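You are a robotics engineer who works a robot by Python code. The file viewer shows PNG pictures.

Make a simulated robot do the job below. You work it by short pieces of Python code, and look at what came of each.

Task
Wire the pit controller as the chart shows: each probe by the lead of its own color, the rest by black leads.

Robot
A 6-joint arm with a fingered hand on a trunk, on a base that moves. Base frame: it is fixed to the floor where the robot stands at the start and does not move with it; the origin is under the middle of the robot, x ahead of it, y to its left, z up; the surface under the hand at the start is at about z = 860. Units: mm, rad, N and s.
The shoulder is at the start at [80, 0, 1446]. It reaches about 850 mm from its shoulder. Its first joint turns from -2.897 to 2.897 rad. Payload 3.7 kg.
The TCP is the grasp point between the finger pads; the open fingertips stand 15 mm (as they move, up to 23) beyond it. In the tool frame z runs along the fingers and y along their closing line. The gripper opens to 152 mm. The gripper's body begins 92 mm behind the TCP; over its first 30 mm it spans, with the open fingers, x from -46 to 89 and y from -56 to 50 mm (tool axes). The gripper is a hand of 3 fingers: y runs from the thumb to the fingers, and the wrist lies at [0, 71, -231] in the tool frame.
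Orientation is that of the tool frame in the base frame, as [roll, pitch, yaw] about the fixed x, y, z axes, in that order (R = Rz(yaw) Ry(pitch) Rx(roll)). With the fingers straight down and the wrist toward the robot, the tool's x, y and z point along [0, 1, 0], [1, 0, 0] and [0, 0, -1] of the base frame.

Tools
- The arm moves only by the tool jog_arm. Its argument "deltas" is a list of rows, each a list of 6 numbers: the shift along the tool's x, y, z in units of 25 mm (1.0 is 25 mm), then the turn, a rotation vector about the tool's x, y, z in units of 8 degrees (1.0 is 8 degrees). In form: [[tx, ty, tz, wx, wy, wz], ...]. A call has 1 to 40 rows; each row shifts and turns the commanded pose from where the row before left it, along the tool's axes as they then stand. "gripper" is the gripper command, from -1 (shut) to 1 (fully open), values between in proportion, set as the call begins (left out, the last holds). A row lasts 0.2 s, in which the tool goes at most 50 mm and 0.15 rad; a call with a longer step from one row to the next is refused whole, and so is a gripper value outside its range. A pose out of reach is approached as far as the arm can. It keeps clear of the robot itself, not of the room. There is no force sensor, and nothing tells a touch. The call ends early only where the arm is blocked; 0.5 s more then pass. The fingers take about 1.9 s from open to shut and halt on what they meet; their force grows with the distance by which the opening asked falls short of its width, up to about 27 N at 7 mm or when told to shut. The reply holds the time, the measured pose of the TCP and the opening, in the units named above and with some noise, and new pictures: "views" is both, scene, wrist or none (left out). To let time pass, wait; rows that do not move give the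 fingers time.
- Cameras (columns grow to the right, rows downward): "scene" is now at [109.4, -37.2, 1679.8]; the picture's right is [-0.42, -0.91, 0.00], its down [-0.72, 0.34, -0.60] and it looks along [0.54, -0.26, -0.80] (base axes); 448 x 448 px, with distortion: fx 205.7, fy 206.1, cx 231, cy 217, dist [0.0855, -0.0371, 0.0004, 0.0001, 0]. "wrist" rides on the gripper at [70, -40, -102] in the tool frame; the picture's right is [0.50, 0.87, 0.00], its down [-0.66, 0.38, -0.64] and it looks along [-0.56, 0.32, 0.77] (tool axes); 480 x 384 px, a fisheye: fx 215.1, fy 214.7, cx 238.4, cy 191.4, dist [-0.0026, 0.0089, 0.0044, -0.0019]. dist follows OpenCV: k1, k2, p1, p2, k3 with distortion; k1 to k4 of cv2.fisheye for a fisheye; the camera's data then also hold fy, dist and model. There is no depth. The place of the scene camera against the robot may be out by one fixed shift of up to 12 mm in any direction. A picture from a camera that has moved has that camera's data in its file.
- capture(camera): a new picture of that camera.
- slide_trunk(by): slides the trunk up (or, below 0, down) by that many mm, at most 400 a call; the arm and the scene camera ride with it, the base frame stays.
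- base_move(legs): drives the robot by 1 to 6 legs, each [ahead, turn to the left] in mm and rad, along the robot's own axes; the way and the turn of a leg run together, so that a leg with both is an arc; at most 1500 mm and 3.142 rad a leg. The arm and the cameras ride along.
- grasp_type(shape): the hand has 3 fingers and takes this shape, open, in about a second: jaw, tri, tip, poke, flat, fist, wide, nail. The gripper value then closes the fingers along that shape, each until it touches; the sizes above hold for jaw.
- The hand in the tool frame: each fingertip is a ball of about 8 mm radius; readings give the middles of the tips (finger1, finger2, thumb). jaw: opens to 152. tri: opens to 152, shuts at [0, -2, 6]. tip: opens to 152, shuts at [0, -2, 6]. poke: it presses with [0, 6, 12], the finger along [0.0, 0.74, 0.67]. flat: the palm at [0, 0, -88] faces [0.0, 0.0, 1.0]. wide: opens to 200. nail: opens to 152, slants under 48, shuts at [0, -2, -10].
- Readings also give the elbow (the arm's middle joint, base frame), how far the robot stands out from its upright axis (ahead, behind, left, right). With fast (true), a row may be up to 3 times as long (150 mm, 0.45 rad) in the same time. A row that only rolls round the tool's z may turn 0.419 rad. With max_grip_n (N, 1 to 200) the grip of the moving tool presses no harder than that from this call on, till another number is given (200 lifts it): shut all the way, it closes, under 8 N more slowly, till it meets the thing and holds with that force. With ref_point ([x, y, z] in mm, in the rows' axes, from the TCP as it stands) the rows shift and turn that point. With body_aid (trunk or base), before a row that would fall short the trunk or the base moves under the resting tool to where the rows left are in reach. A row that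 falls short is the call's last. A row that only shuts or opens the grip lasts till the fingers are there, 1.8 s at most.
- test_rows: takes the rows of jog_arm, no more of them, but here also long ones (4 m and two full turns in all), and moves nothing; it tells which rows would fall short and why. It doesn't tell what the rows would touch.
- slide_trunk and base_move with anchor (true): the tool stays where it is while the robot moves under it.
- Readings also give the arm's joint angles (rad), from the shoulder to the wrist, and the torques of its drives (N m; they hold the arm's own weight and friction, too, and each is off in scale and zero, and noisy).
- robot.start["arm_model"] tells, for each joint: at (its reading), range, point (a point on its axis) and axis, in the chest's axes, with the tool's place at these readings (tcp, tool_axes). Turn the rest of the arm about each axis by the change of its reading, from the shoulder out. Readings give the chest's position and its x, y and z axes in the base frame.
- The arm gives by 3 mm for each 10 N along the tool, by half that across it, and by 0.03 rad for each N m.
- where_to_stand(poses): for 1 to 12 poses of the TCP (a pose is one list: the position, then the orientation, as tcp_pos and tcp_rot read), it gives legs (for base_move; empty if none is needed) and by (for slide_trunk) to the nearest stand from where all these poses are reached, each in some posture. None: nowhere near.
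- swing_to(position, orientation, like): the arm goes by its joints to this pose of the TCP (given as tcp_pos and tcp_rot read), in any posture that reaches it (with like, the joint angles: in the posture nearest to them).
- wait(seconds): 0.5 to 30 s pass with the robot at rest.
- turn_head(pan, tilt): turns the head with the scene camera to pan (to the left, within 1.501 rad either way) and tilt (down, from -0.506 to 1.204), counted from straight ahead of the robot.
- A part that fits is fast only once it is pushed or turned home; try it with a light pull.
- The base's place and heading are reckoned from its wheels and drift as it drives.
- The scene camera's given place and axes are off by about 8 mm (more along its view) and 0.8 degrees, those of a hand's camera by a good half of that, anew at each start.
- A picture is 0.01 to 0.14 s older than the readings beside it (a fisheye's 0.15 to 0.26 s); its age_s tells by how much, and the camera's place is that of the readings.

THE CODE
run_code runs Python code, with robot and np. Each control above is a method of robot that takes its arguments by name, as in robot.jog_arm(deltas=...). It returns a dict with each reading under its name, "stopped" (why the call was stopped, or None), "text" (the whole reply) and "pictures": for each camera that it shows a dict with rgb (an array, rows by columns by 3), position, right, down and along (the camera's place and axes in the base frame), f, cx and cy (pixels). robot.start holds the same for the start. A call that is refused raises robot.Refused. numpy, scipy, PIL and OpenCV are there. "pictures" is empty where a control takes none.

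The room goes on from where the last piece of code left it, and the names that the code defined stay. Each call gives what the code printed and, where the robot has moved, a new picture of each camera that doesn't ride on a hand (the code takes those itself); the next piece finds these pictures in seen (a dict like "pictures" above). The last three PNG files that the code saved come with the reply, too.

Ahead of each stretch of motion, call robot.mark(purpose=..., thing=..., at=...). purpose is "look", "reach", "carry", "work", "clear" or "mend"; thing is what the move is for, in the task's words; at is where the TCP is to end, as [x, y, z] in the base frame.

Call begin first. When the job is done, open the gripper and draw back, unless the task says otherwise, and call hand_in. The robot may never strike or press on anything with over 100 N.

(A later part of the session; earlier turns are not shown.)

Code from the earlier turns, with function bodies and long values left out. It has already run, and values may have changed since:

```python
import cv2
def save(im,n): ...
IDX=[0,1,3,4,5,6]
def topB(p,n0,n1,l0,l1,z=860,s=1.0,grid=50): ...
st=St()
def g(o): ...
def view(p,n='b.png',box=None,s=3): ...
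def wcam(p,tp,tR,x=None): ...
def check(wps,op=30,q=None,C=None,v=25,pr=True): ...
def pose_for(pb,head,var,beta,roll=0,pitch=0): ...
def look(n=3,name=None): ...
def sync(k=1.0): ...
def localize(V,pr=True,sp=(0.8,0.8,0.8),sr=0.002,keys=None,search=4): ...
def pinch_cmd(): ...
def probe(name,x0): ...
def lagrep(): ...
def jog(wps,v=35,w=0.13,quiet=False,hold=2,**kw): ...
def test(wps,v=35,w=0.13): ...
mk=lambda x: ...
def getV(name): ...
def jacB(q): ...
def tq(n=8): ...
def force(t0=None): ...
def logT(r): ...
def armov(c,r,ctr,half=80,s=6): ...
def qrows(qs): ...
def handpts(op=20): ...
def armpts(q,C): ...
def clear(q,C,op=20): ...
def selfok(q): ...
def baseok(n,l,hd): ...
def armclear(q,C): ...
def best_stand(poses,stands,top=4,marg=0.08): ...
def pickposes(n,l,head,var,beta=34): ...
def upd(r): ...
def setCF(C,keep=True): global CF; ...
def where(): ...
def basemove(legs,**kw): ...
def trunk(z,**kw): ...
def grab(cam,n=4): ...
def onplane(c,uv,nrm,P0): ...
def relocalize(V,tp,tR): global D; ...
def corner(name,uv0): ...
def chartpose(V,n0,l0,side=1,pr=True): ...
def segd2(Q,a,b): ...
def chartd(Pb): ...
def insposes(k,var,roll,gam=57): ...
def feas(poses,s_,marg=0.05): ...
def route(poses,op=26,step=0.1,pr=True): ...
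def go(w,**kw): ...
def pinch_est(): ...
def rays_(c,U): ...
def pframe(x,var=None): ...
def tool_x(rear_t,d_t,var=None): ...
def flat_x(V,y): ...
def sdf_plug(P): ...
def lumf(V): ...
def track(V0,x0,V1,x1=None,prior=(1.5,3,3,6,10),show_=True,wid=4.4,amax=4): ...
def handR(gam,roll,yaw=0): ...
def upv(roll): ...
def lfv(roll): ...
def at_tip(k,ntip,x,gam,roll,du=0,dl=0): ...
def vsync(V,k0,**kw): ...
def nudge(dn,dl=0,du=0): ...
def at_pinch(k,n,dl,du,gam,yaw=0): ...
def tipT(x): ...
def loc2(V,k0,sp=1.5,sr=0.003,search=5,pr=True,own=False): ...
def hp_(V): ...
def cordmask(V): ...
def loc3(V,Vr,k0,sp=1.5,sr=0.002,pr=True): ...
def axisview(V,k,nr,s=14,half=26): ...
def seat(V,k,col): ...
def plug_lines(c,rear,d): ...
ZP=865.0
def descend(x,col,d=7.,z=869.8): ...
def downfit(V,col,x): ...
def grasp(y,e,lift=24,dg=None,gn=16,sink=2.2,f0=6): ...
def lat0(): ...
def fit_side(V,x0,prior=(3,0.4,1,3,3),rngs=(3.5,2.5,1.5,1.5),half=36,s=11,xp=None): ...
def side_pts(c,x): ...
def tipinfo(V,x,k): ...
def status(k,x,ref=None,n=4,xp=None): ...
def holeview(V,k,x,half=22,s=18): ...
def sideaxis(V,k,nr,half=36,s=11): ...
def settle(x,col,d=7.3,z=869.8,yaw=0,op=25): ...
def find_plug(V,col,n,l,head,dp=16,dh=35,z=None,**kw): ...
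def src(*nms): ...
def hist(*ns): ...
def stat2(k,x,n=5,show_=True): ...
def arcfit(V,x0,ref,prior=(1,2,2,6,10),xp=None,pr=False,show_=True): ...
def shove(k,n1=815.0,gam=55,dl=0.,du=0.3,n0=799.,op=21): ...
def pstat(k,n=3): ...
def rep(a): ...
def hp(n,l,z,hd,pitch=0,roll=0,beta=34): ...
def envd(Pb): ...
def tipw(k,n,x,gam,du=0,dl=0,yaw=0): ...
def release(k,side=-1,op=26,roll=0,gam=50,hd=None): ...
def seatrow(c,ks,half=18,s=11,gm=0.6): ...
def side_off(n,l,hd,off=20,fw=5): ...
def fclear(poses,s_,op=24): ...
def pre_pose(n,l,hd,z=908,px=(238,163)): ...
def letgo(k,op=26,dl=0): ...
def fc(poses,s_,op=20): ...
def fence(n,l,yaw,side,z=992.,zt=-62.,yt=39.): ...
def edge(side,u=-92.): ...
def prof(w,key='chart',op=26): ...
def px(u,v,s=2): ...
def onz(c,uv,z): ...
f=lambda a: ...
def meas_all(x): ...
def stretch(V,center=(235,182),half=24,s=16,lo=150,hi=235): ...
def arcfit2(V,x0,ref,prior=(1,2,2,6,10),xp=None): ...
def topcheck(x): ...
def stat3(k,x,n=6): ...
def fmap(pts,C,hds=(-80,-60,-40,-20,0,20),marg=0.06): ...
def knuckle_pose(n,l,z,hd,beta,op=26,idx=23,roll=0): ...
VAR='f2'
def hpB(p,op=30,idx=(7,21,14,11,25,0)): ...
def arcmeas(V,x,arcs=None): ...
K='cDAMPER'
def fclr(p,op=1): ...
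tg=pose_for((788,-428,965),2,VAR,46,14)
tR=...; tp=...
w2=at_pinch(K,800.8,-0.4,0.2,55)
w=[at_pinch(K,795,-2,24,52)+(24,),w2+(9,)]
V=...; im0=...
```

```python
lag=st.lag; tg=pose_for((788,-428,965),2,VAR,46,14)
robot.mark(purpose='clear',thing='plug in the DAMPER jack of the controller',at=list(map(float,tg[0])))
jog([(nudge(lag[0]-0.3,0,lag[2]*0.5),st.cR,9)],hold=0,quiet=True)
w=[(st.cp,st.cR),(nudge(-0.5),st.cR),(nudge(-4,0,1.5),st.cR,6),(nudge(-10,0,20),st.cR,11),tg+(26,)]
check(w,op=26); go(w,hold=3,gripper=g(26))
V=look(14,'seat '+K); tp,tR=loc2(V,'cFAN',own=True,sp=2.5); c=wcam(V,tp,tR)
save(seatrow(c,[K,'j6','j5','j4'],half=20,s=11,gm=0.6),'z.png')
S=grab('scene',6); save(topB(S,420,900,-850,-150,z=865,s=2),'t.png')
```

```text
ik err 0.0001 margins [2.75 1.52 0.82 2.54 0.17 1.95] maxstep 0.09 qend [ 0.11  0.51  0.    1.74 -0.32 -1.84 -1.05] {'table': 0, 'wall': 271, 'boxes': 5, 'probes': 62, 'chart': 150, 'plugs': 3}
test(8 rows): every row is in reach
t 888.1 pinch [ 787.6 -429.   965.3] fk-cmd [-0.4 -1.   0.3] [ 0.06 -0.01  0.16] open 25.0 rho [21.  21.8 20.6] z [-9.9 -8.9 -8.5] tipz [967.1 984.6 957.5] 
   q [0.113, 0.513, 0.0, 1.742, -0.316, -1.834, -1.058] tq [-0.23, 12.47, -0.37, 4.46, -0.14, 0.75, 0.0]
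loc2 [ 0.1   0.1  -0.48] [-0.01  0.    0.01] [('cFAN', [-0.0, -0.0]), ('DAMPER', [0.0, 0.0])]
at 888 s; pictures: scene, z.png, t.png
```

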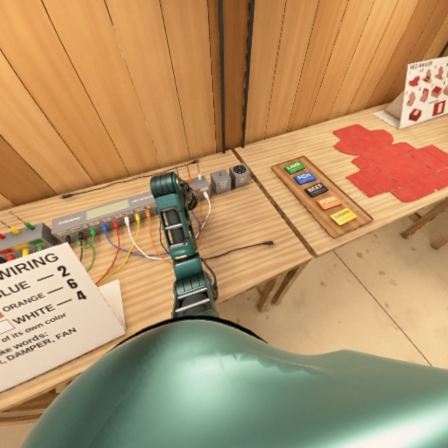

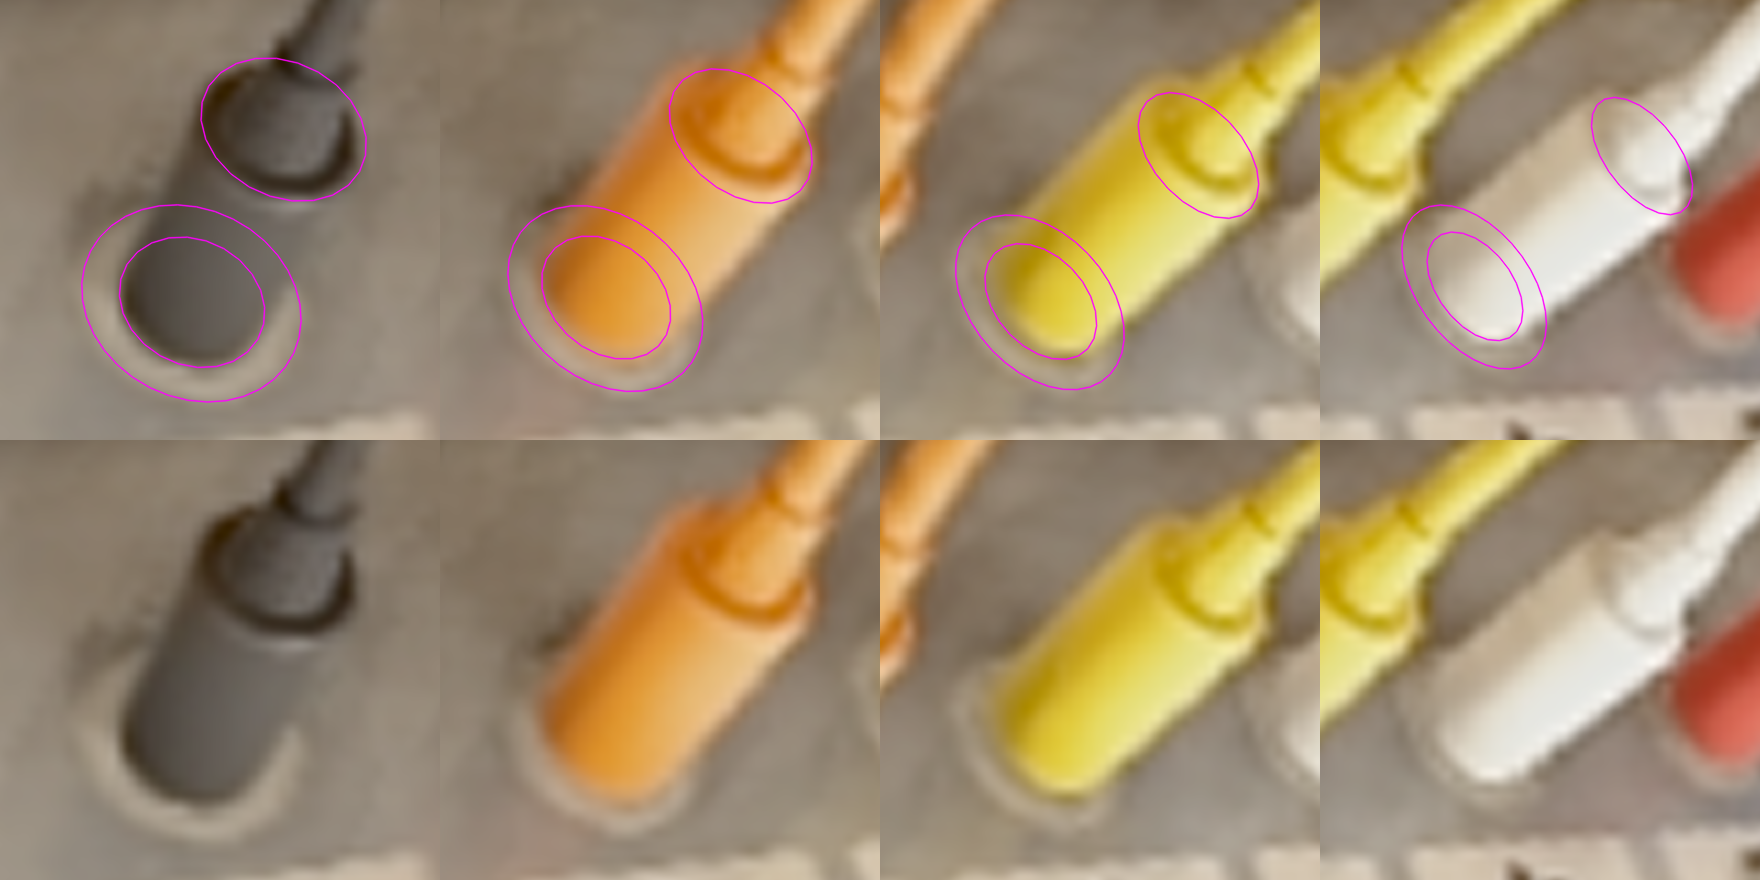

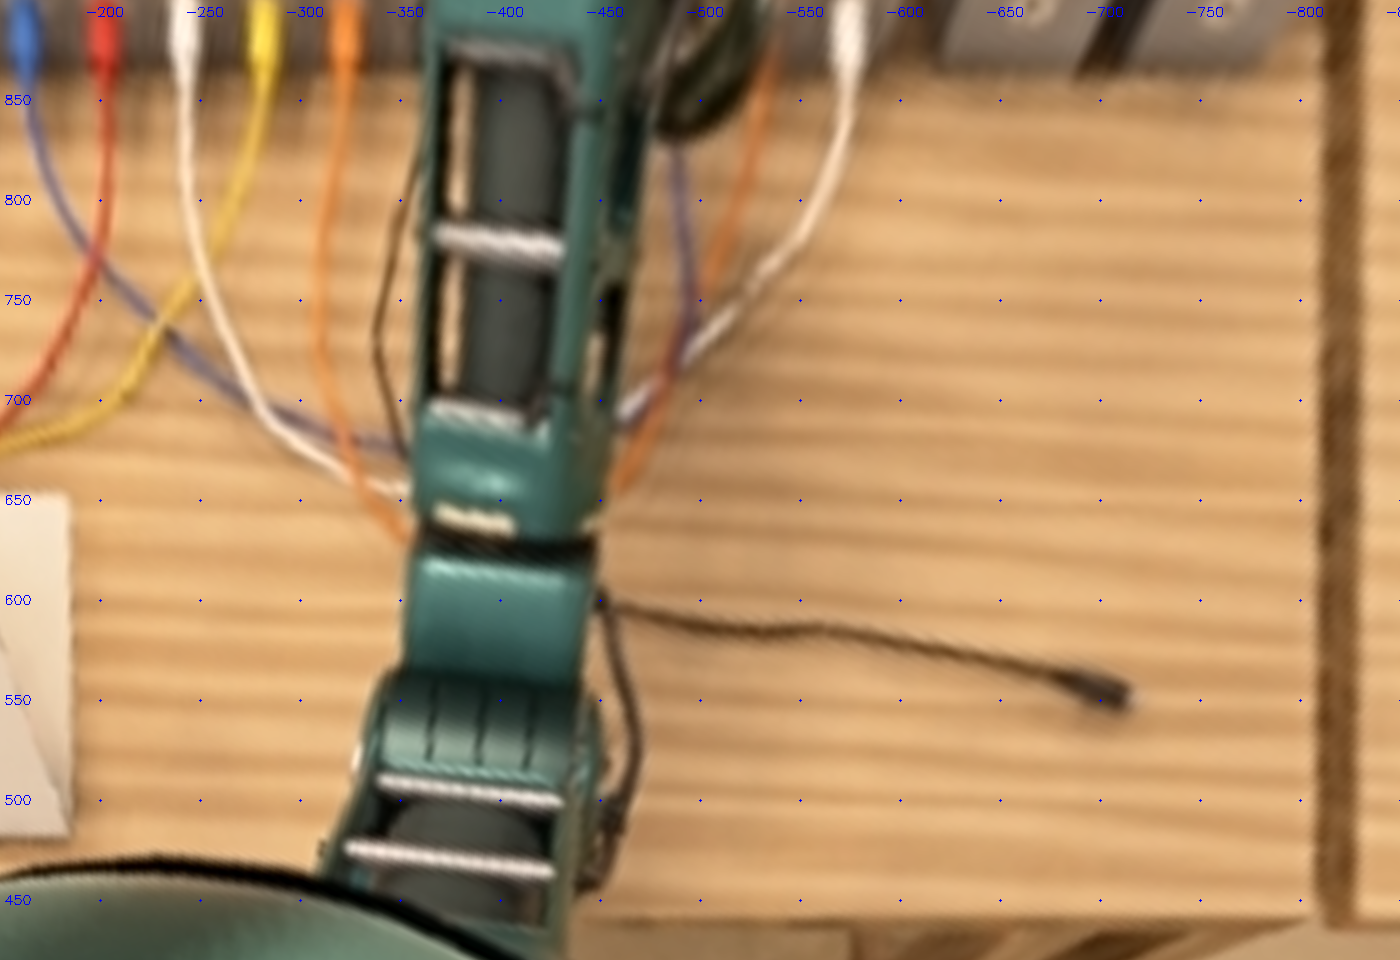

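```python
relocalize(V,tp,tR); sync()
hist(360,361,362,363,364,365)
VAR='f1'; TIPL=37.5; ROLL=0
pp=pre_pose(542,-682,-104)
w,cl=route([hp(660,-570,1000,-60,5),pp],op=26)
robot.mark(purpose='reach',thing='loose plug of the black DAMPER lead',at=list(map(float,pp[0])))
if min(cl.values())>8 and go(w,hold=3):
    V=look(5,'k2R'); view(V,'w.png',s=2); x=find_plug(V,'black',542,-682,-104,dp=18,dh=20,z=ZP); save(topB(V,460,640,-780,-600,z=863,s=4,grid=20),'t.png')
```

```text
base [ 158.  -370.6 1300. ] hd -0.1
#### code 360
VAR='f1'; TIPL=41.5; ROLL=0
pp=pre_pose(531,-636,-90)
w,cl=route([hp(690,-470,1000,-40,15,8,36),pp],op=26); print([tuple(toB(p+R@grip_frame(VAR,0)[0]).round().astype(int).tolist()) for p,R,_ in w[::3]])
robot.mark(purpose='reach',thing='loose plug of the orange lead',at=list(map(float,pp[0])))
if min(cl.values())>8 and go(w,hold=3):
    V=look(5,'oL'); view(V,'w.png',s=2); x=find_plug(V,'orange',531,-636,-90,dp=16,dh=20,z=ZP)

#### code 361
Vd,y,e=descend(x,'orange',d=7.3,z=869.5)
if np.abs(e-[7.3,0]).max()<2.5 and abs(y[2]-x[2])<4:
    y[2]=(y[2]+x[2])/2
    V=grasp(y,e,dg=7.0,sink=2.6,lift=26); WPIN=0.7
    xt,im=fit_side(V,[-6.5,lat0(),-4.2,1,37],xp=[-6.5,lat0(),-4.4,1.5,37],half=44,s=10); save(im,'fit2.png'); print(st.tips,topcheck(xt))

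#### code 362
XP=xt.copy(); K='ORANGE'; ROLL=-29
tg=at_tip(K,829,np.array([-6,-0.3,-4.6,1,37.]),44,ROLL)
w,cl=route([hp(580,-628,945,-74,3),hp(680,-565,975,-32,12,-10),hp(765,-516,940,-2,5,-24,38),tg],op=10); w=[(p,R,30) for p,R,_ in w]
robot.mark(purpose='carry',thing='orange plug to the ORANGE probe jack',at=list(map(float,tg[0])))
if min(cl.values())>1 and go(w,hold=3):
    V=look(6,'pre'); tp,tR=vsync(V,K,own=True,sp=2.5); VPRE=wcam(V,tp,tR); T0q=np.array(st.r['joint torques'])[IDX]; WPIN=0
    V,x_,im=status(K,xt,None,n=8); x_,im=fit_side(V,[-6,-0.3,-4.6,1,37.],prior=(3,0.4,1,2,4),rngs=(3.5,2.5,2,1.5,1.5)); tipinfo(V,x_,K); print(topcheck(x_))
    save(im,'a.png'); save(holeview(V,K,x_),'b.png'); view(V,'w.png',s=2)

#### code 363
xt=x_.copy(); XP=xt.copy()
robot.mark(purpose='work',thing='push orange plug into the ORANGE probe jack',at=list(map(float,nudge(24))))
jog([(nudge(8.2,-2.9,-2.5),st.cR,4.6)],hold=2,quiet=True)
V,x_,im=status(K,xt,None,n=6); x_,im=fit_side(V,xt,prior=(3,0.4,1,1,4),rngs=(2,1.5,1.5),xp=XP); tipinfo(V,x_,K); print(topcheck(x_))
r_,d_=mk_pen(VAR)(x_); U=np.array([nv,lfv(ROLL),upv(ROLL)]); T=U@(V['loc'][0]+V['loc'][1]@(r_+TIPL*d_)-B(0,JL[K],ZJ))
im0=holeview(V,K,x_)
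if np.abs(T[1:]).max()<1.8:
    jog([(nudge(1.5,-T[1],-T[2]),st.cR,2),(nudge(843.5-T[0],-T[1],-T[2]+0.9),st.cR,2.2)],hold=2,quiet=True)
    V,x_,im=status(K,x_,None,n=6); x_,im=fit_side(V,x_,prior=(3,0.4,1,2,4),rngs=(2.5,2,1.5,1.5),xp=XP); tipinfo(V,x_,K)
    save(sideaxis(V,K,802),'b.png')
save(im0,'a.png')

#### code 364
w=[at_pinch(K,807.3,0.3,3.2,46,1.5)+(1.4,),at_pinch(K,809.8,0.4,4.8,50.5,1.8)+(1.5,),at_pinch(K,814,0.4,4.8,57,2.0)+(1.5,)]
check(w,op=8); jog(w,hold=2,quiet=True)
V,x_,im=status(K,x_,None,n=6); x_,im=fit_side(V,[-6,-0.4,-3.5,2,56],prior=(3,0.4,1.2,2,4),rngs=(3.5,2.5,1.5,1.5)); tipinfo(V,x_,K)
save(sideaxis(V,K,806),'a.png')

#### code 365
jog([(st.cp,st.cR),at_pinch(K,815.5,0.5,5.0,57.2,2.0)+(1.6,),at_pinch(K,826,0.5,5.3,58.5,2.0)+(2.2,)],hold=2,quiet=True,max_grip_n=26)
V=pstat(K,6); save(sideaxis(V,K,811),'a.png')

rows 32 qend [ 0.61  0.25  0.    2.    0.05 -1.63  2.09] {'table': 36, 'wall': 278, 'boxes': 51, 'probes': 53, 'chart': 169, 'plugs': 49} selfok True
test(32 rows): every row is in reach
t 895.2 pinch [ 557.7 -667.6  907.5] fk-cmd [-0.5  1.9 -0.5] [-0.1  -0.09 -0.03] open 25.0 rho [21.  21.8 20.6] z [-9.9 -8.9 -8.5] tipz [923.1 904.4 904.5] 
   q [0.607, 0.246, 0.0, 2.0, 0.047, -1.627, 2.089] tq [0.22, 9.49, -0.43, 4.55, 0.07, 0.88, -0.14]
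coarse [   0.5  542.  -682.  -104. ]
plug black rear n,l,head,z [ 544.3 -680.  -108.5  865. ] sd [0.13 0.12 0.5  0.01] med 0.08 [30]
at 895 s; pictures: scene, w.png, fit.png, t.png
```

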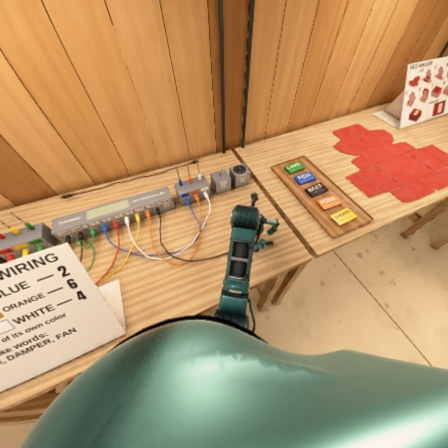

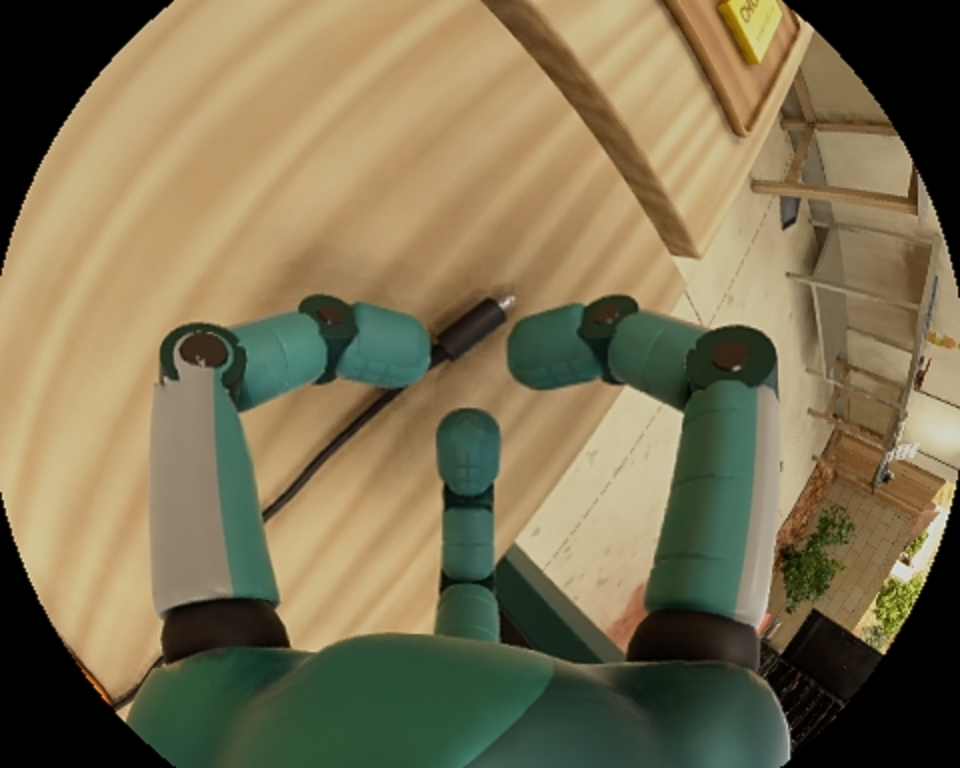

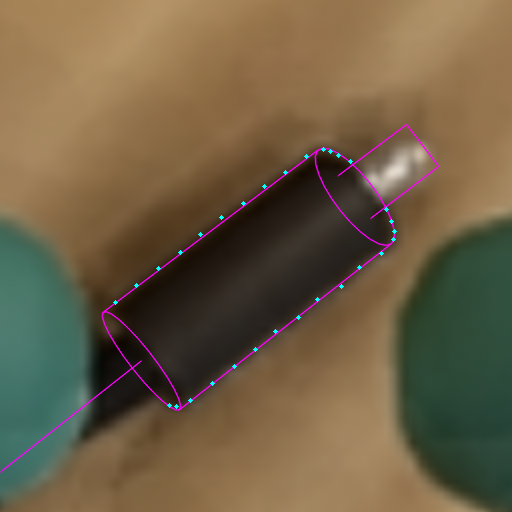

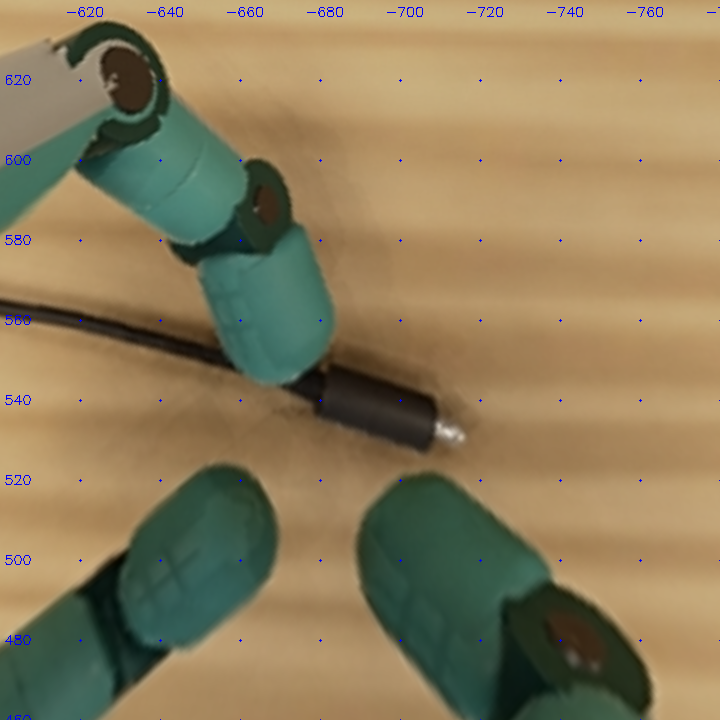

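```python
Vd,y,e=descend(x,'black',d=7.0,z=869.5)
if np.abs(e-[7.0,0]).max()<2.5 and abs(y[2]-x[2])<4:
    y[2]=(y[2]+x[2])/2
    V=grasp(y,e,dg=6.6,sink=2.6,lift=26); WPIN=0.7
    xt,im=fit_side(V,[-6.5,lat0(),-4.2,1,37],xp=[-6.5,lat0(),-4.4,1.5,37],half=44,s=10); save(im,'fit2.png'); print(st.tips,topcheck(xt))
```

```text
ik err 0.0000 margins [2.2  1.36 0.6  2.82 0.42 0.89] maxstep 0.05 qend [ 0.66  0.21  0.    1.9   0.03 -1.49  2.11] {'table': -2, 'wall': 470, 'boxes': 214, 'probes': 270, 'chart': 242, 'plugs': 197}
t 897.5 pinch [ 542.8 -687.4  870.9] fk-cmd [ 0.7 -0.8  1.3] [0.23 0.06 0.02] open 27.2 rho [21.  19.7 20.4] z [ -9.9 -10.4 -11.6] tipz [886.3 869.4 870.3] 
   q [0.66, 0.213, 0.0, 1.895, 0.035, -1.494, 2.107] tq [0.01, 7.64, -0.69, 3.43, 0.28, 0.7, -0.08]
plug black rear n,l,head,z [ 542.9 -679.9 -104.9  864.3] sd [0.21 0.11 0.64 0.01] med 0.12 [27]
pinch ahead of rear 7.3, left 1.8
closed 12.5 [  9.5   6.4 -12.7 -13.2   6.8  -9.9   0.3 -13.9 -10.1] [ 541.1 -685.4  869.2]
lifted 11.7
t 902.5 pinch [ 540.5 -686.4  894.8] fk-cmd [-0.1 -1.  -0.7] [ 0.24  0.07 -0.3 ] open 10.3 rho [ 7.4 14.8 13.9] z [-13.3  -9.9 -10.1] tipz [905.6 894.2 895.1] 
   q [0.668, 0.232, 0.0, 1.967, 0.054, -1.587, 2.082] tq [-0.18, 9.84, -0.39, 5.03, -0.07, 0.8, -0.16]
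side fit [-4.78 -0.14 -4.72  1.75 35.31] n 28 med 0.22
[[  6.5   3.6 -13.3]
 [-13.2   6.8  -9.9]
 [  0.3 -13.9 -10.1]] 15.8
at 902 s; pictures: scene, fit.png, fit2.png
```

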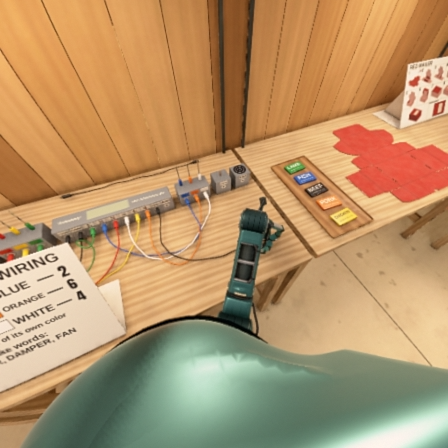

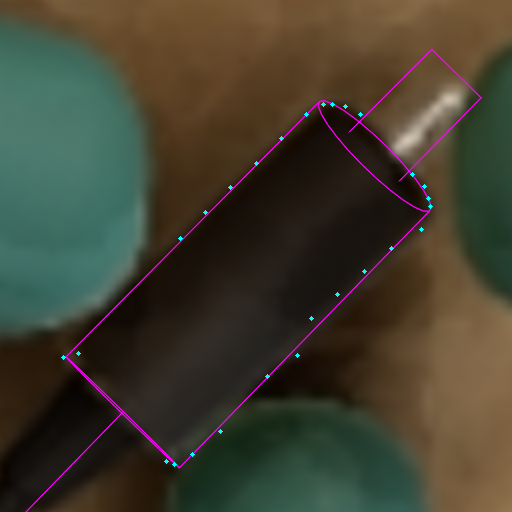

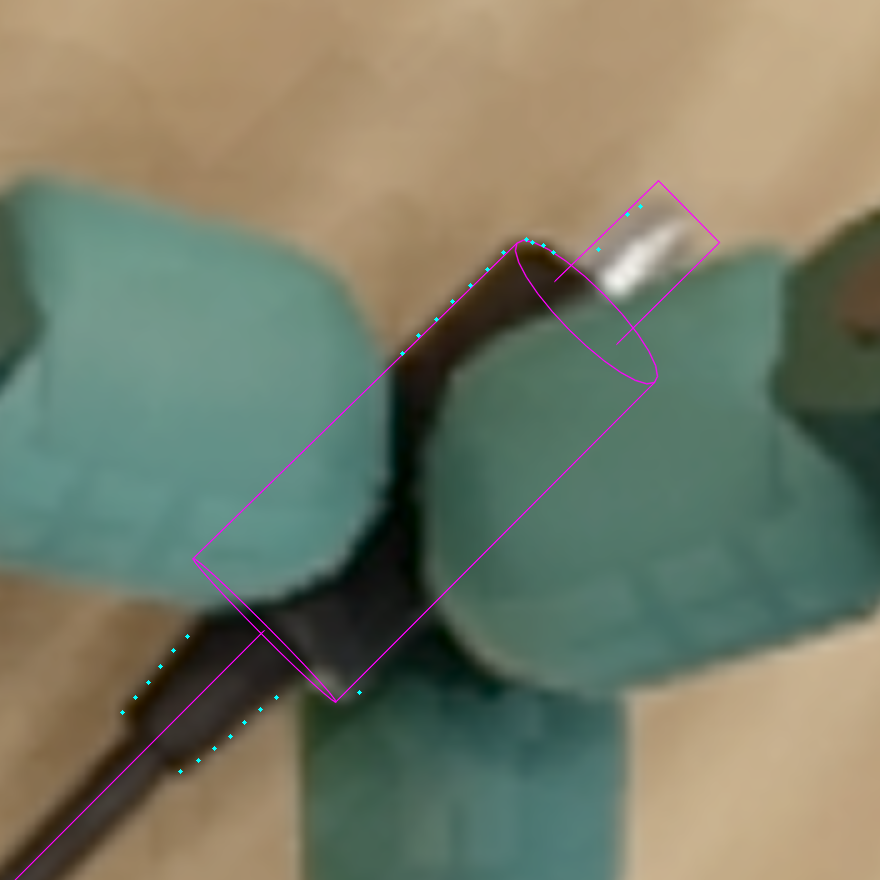

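```python
XP=xt.copy(); K='DAMPER'; ROLL=-15
tg=at_tip(K,829,xt,44,ROLL)
w,cl=route([hp(595,-690,945,-85,3),hp(690,-672,975,-38,12,-6),hp(768,-648,940,-3,5,-13,38),tg],op=10); w=[(p,R,30) for p,R,_ in w]
robot.mark(purpose='carry',thing='black plug to the jack of the DAMPER box',at=list(map(float,tg[0])))
if min(cl.values())>1 and go(w,hold=3):
    V=look(6,'pre'); tp,tR=vsync(V,K,own=True,sp=2.5); VPRE=wcam(V,tp,tR); T0q=np.array(st.r['joint torques'])[IDX]; WPIN=0
    V,x_,im=status(K,xt,None,n=8); x_,im=fit_side(V,xt,prior=(3,0.4,1,2,4),rngs=(3.5,2.5,2,1.5,1.5)); tipinfo(V,x_,K); print(topcheck(x_))
    save(im,'a.png'); save(holeview(V,K,x_),'b.png'); view(V,'w.png',s=2)
```

```text
rows 20 qend [ 0.57  0.73  0.    1.08  0.47 -1.69  0.31] {'table': 19, 'wall': 276, 'boxes': 9, 'probes': 75, 'chart': 248, 'plugs': 40} selfok True
test(20 rows): every row is in reach
t 907.6 pinch [ 796.  -645.   899.8] fk-cmd [ 0.  -0.6  0.5] [-0.12  0.05 -0.18] open 10.1 rho [11.  14.8 13.9] z [-10.7  -9.9 -10.1] tipz [912.4 902.3 896.9] 
   q [0.572, 0.731, 0.0, 1.075, 0.466, -1.691, 0.309] tq [-0.28, 15.48, -0.75, 5.28, 0.51, 0.45, -0.13]
loc2 [ 0.26  0.68 -0.56] [0. 0. 0.] [('DAMPER', [-0.0, -0.0])]
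base [ 158.2 -369.9 1300. ] hd -0.1
  pinch [796.2   0.1  -0.3] tip [829.3   0.   -0.1] pitch 8.6 yaw -0.1 lag [ 0.  0. -0.] F [0. 0. 0.] tips [  9.7   5.2 -10.7 -13.2   6.8  -9.9   0.3 -13.9 -10.1]
side fit [-4.3  -0.6  -3.5   3.25 40.59] n 24 med 0.26
tip [829.56   0.52  -1.89] sight [ 0.43 -0.5  -0.75] dir [1.3 3.3]
15.8
at 908 s; pictures: scene, a.png, b.png, w.png
```

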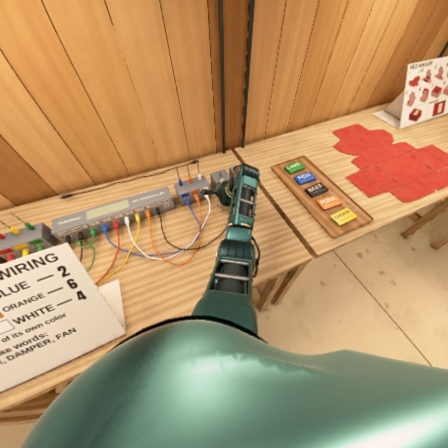

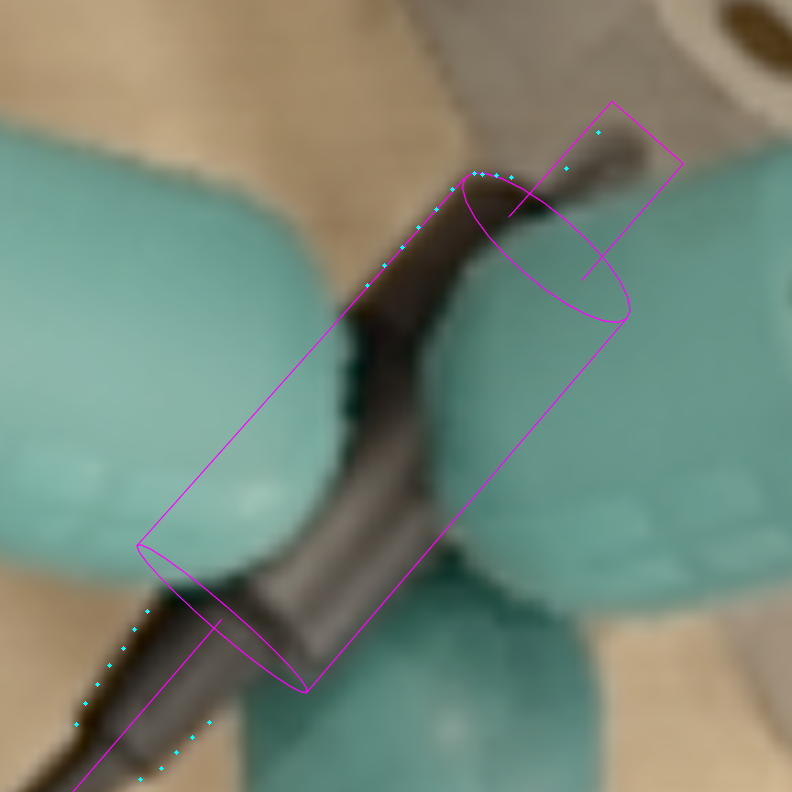

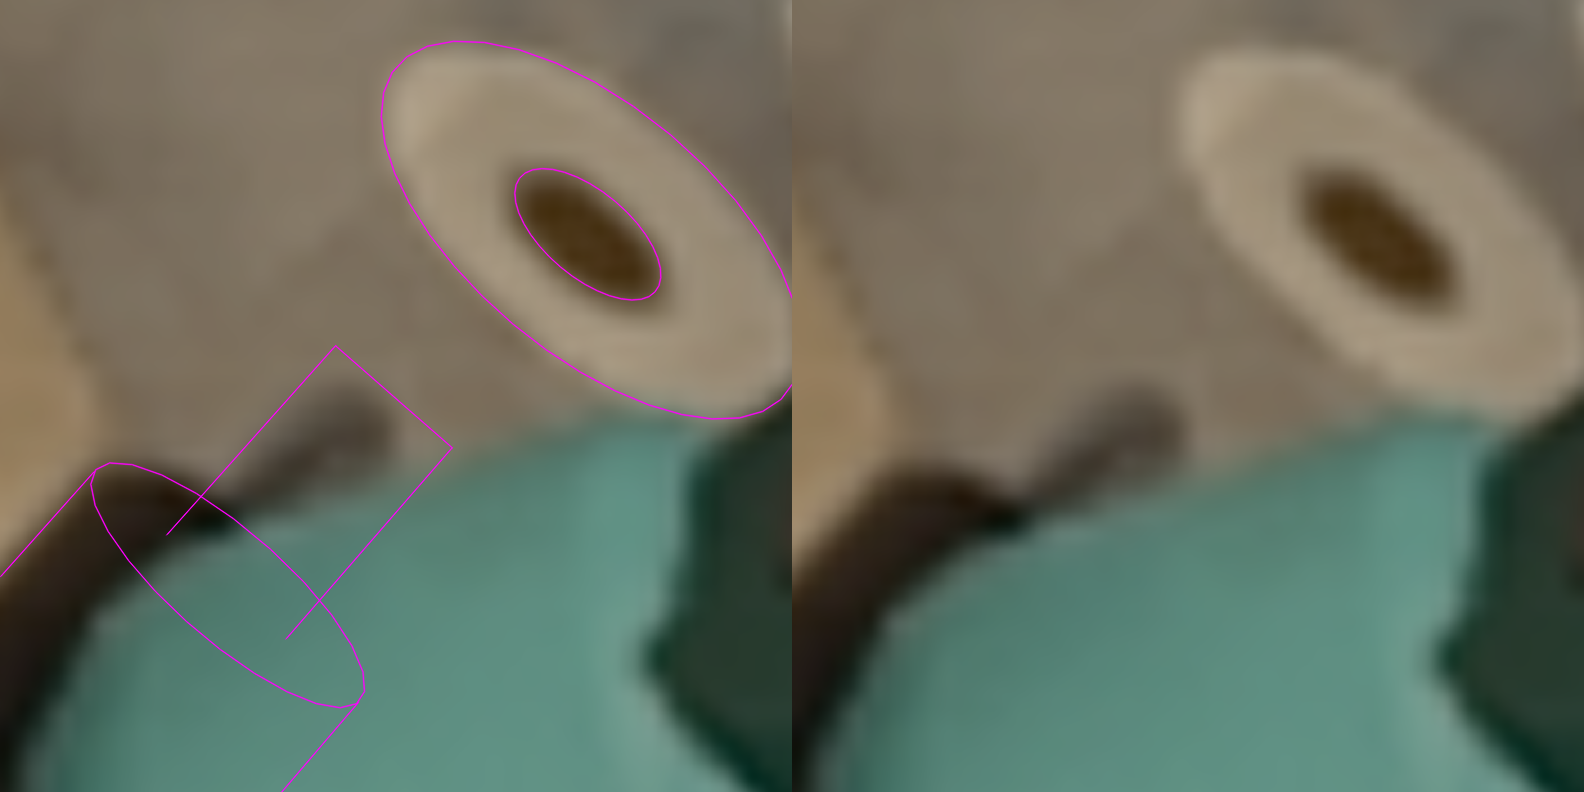

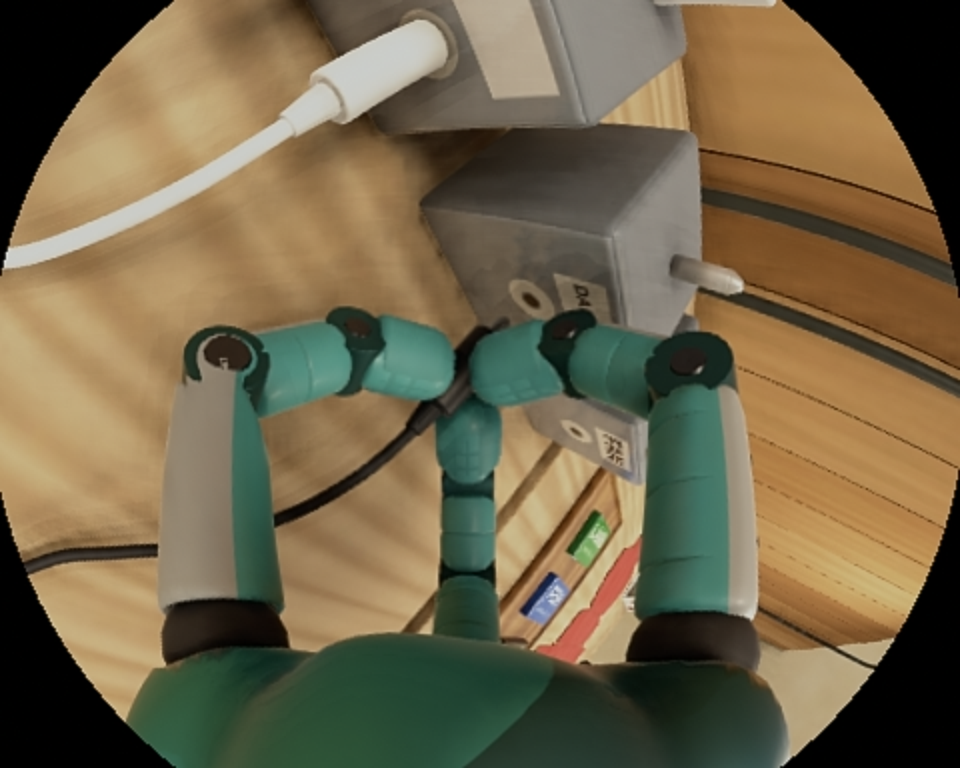

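```python
xt=x_.copy(); XP=xt.copy()
robot.mark(purpose='work',thing='push black plug into the jack of the DAMPER box',at=list(map(float,nudge(20))))
jog([(nudge(7.2,-0.4,1.8),st.cR,4)],hold=2,quiet=True)
V,x_,im=status(K,xt,None,n=8); x_,im=fit_side(V,xt,prior=(3,0.4,0.7,1.5,4),rngs=(2,1.5,1.5),xp=XP); tipinfo(V,x_,K); print(topcheck(x_))
save(holeview(V,K,x_),'a.png')
```

```text
pinch [804.3  -1.1   1.1] tip [837.6  -0.7  -0.5] pitch 3.2 yaw 1.4 lag [ 0.9 -0.8 -0.4] F [ 0.4 -0.7  0.2] tips [  9.7   5.2 -10.7 -13.2   6.8  -9.9   0.3 -13.9 -10.1]
side fit [-4.48 -0.7  -3.57  3.07 38.51] n 24 med 0.08
tip [837.51  -0.9    0.59] sight [ 0.43 -0.51 -0.75] dir [1.2 5.3]
15.3
at 909 s; pictures: scene, a.png
```

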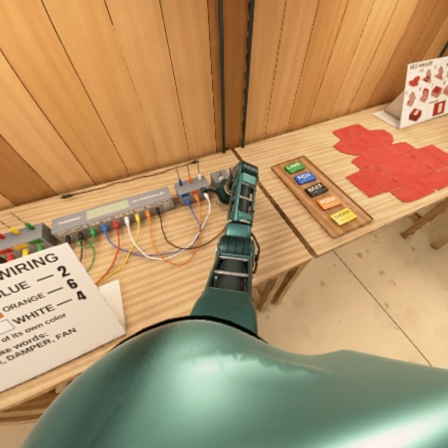

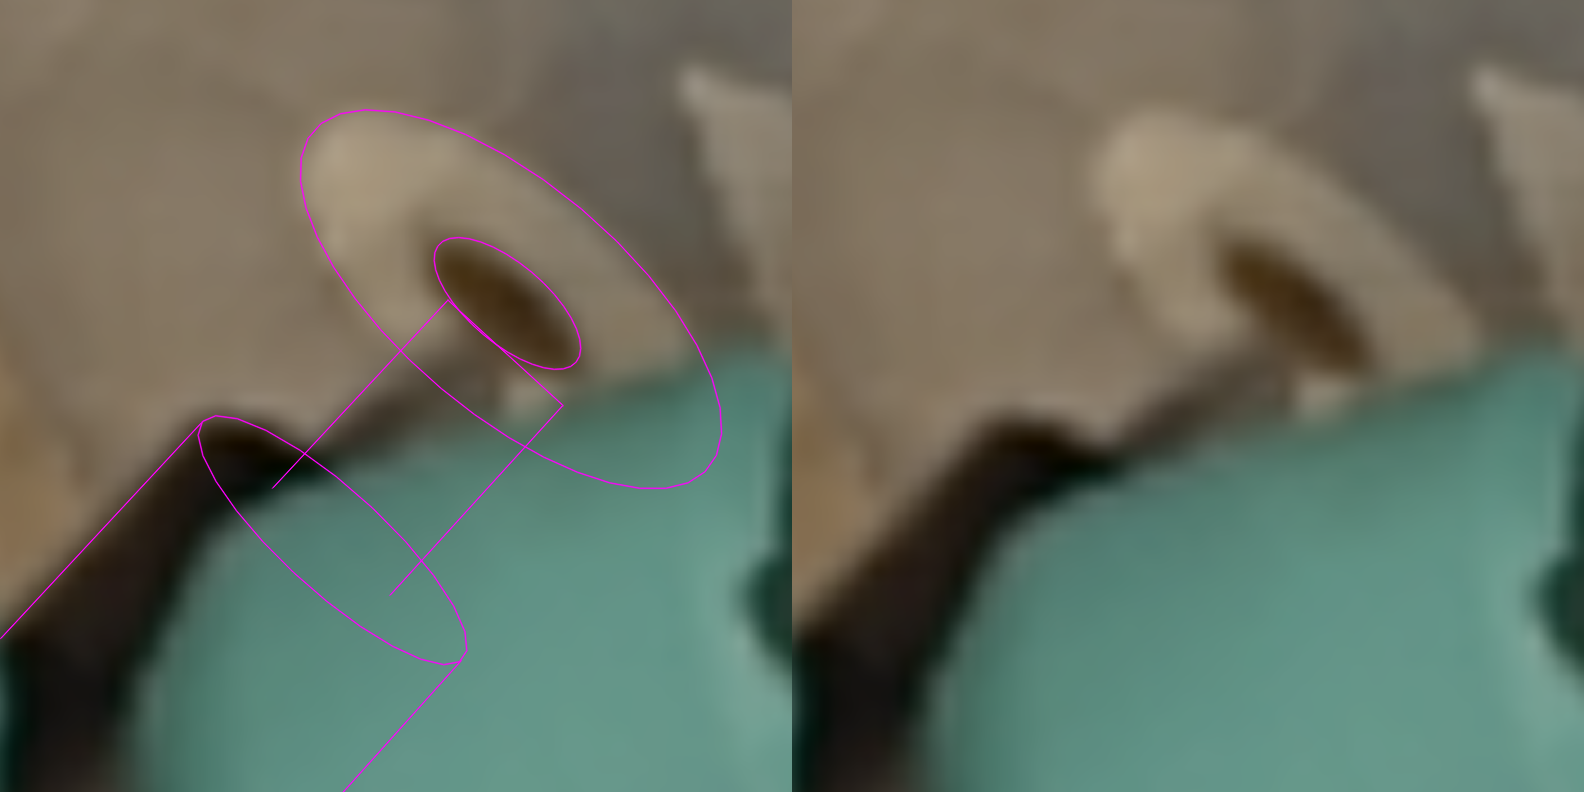

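```python
xt=np.array([-4.4,-0.65,-3.55,3.1,39.3])
jog([(nudge(1.0,0.8,-0.2),st.cR,2),(nudge(5.8,0.8,0.4),st.cR,2.0)],hold=2,quiet=True)
V,x_,im=status(K,xt,None,n=6); x_,im=fit_side(V,xt,prior=(3,0.4,1,2,4),rngs=(2,1.5,1.5),xp=xt); tipinfo(V,x_,K)
save(np.hstack([holeview(V,K,x_)[:,792:],cv2.resize(sideaxis(V,K,805),(792,792))]),'b.png')
```

```text
pinch [807.2  -0.8   1.7] tip [840.5  -0.5   0.9] pitch 4.7 yaw 1.3 lag [-2.  -1.3 -0.2] F [ 6.  -1.4 -0.9] tips [  7.    3.5 -12.6 -11.6   7.2  -9.1   0.3 -13.9 -10.1]
side fit [-4.27 -0.71 -4.02  4.05 39.13] n 27 med 0.14
tip [840.62   0.1    0.52] sight [ 0.43 -0.5  -0.75] dir [2.2 4.8]
at 911 s; pictures: scene, b.png
```

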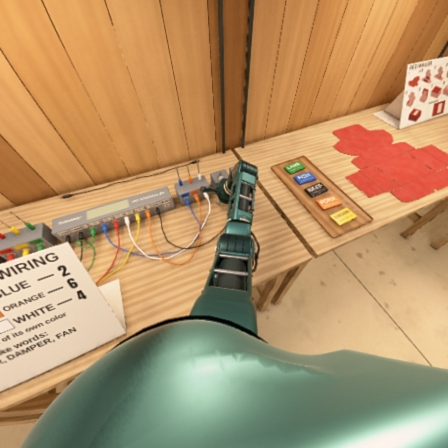

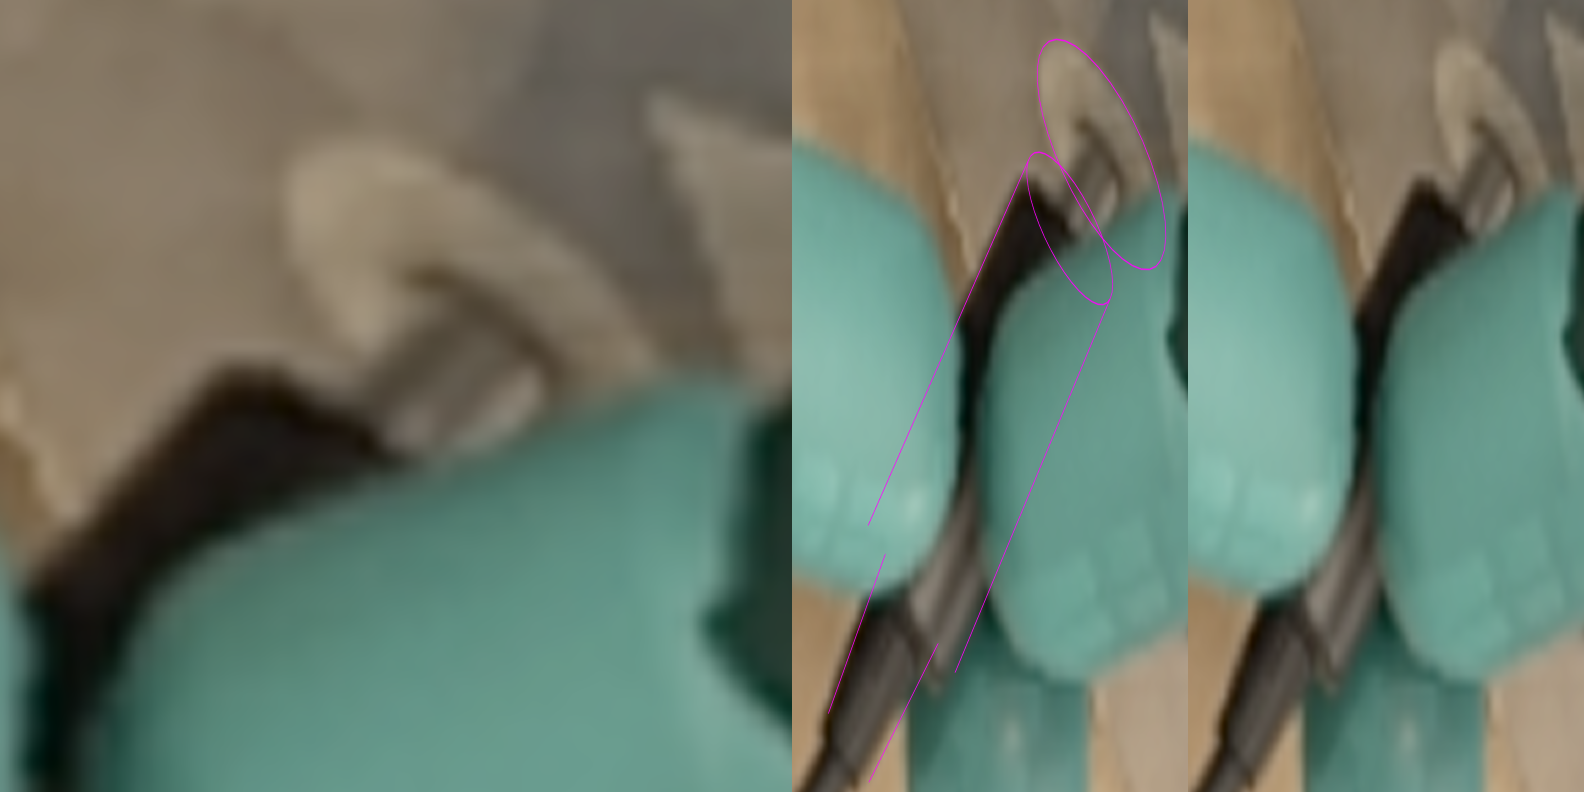

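```python
w=[at_pinch(K,808.6,0.8,1.4,48.5,3)+(1.5,),at_pinch(K,810,1.0,2.6,52.5,3)+(1.5,),at_pinch(K,812.3,1.0,4.0,57,2.5)+(1.5,)]
check(w,op=8); jog(w,hold=2,quiet=True)
V,x_,im=status(K,x_,None,n=6); x_,im=fit_side(V,[-4.4,-0.7,-3.5,2.5,56],prior=(3,0.4,1.2,2,4),rngs=(3.5,2.5,1.5,1.5)); tipinfo(V,x_,K)
save(sideaxis(V,K,806),'a.png')
```

```text
ik err 0.0001 margins [2.26 1.45 1.04 2.27 0.4  2.73] maxstep 0.07 qend [ 0.61  0.65  0.    1.12  0.59 -1.52  0.15] {'table': 18, 'wall': 267, 'boxes': 0, 'probes': 69, 'chart': 275, 'plugs': 29}
  pinch [810.2   0.5   1.3] tip [843.1   1.    7.5] pitch 17.5 yaw 1.6 lag [-2.1 -0.5 -2.7] F [4.5 0.5 1.5] tips [  7.7   4.4  -9.6 -12.8   6.5 -10.8   0.1 -14.2 -10.8]
side fit [-3.75 -0.91 -2.73  2.34 54.54] n 23 med 0.08
tip [844.    -0.38  -0.13] sight [ 0.56 -0.5  -0.66] dir [-0.2  2.1]
at 913 s; pictures: scene, a.png
```

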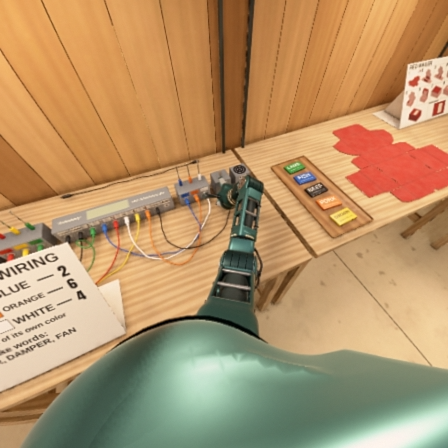

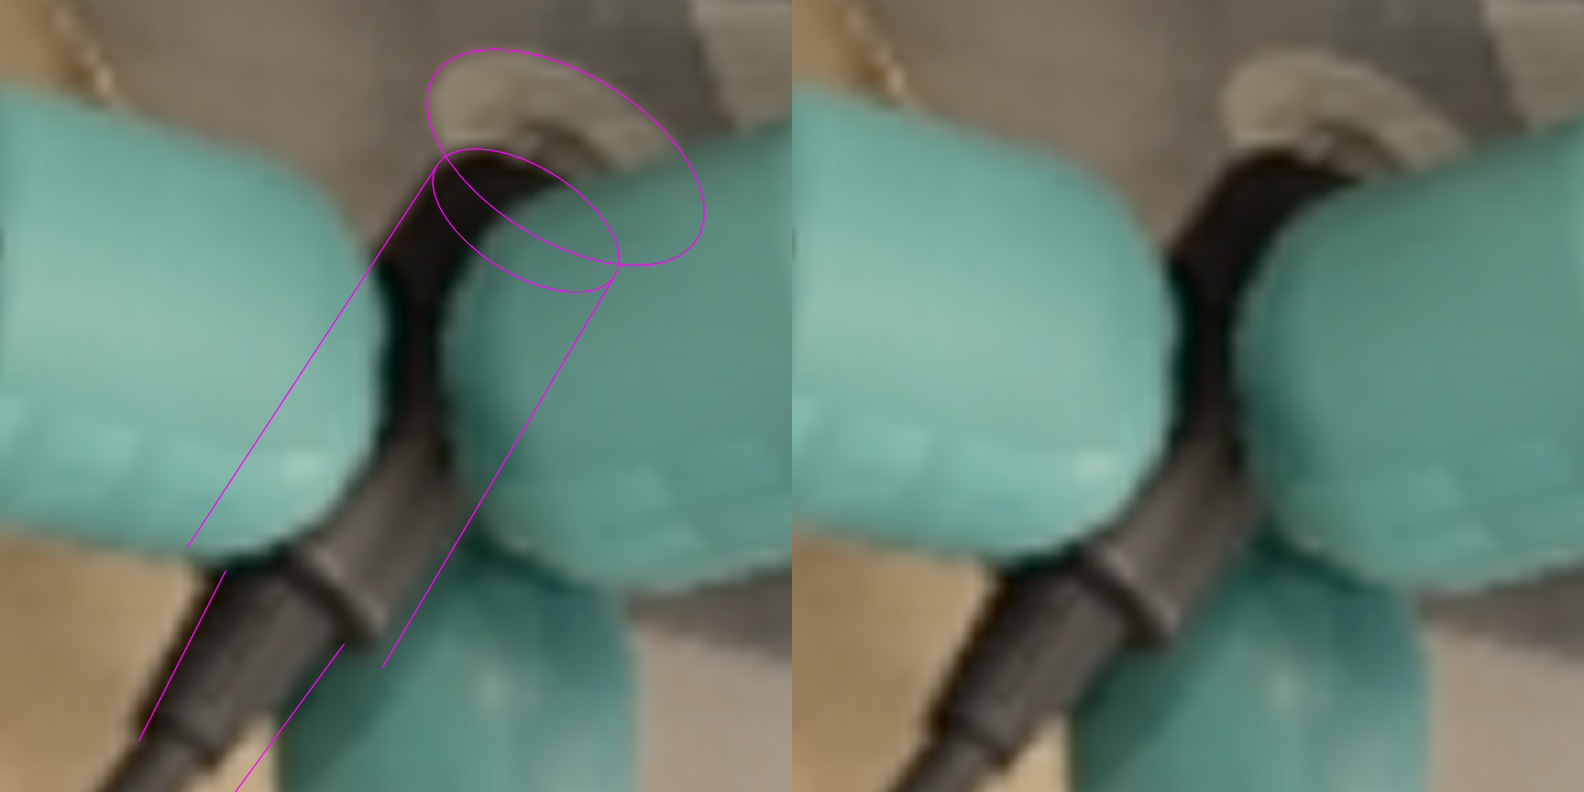

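```python
jog([(st.cp,st.cR),at_pinch(K,813.5,1.2,4.6,57.2,2.5)+(1.6,),at_pinch(K,824.5,1.2,4.6,58.3,2.5)+(2.2,)],hold=2,quiet=True,max_grip_n=26)
V=pstat(K,6); save(sideaxis(V,K,811),'a.png')
```

```text
pinch [818.5   0.4   2. ] lag [-6.  -0.9 -2.7] F [13.7  1.   0.3] tips [ -0.5   0.6 -22.  -13.6   6.7  -9.8   0.3 -13.8 -10.5]
at 915 s; pictures: scene, a.png
```

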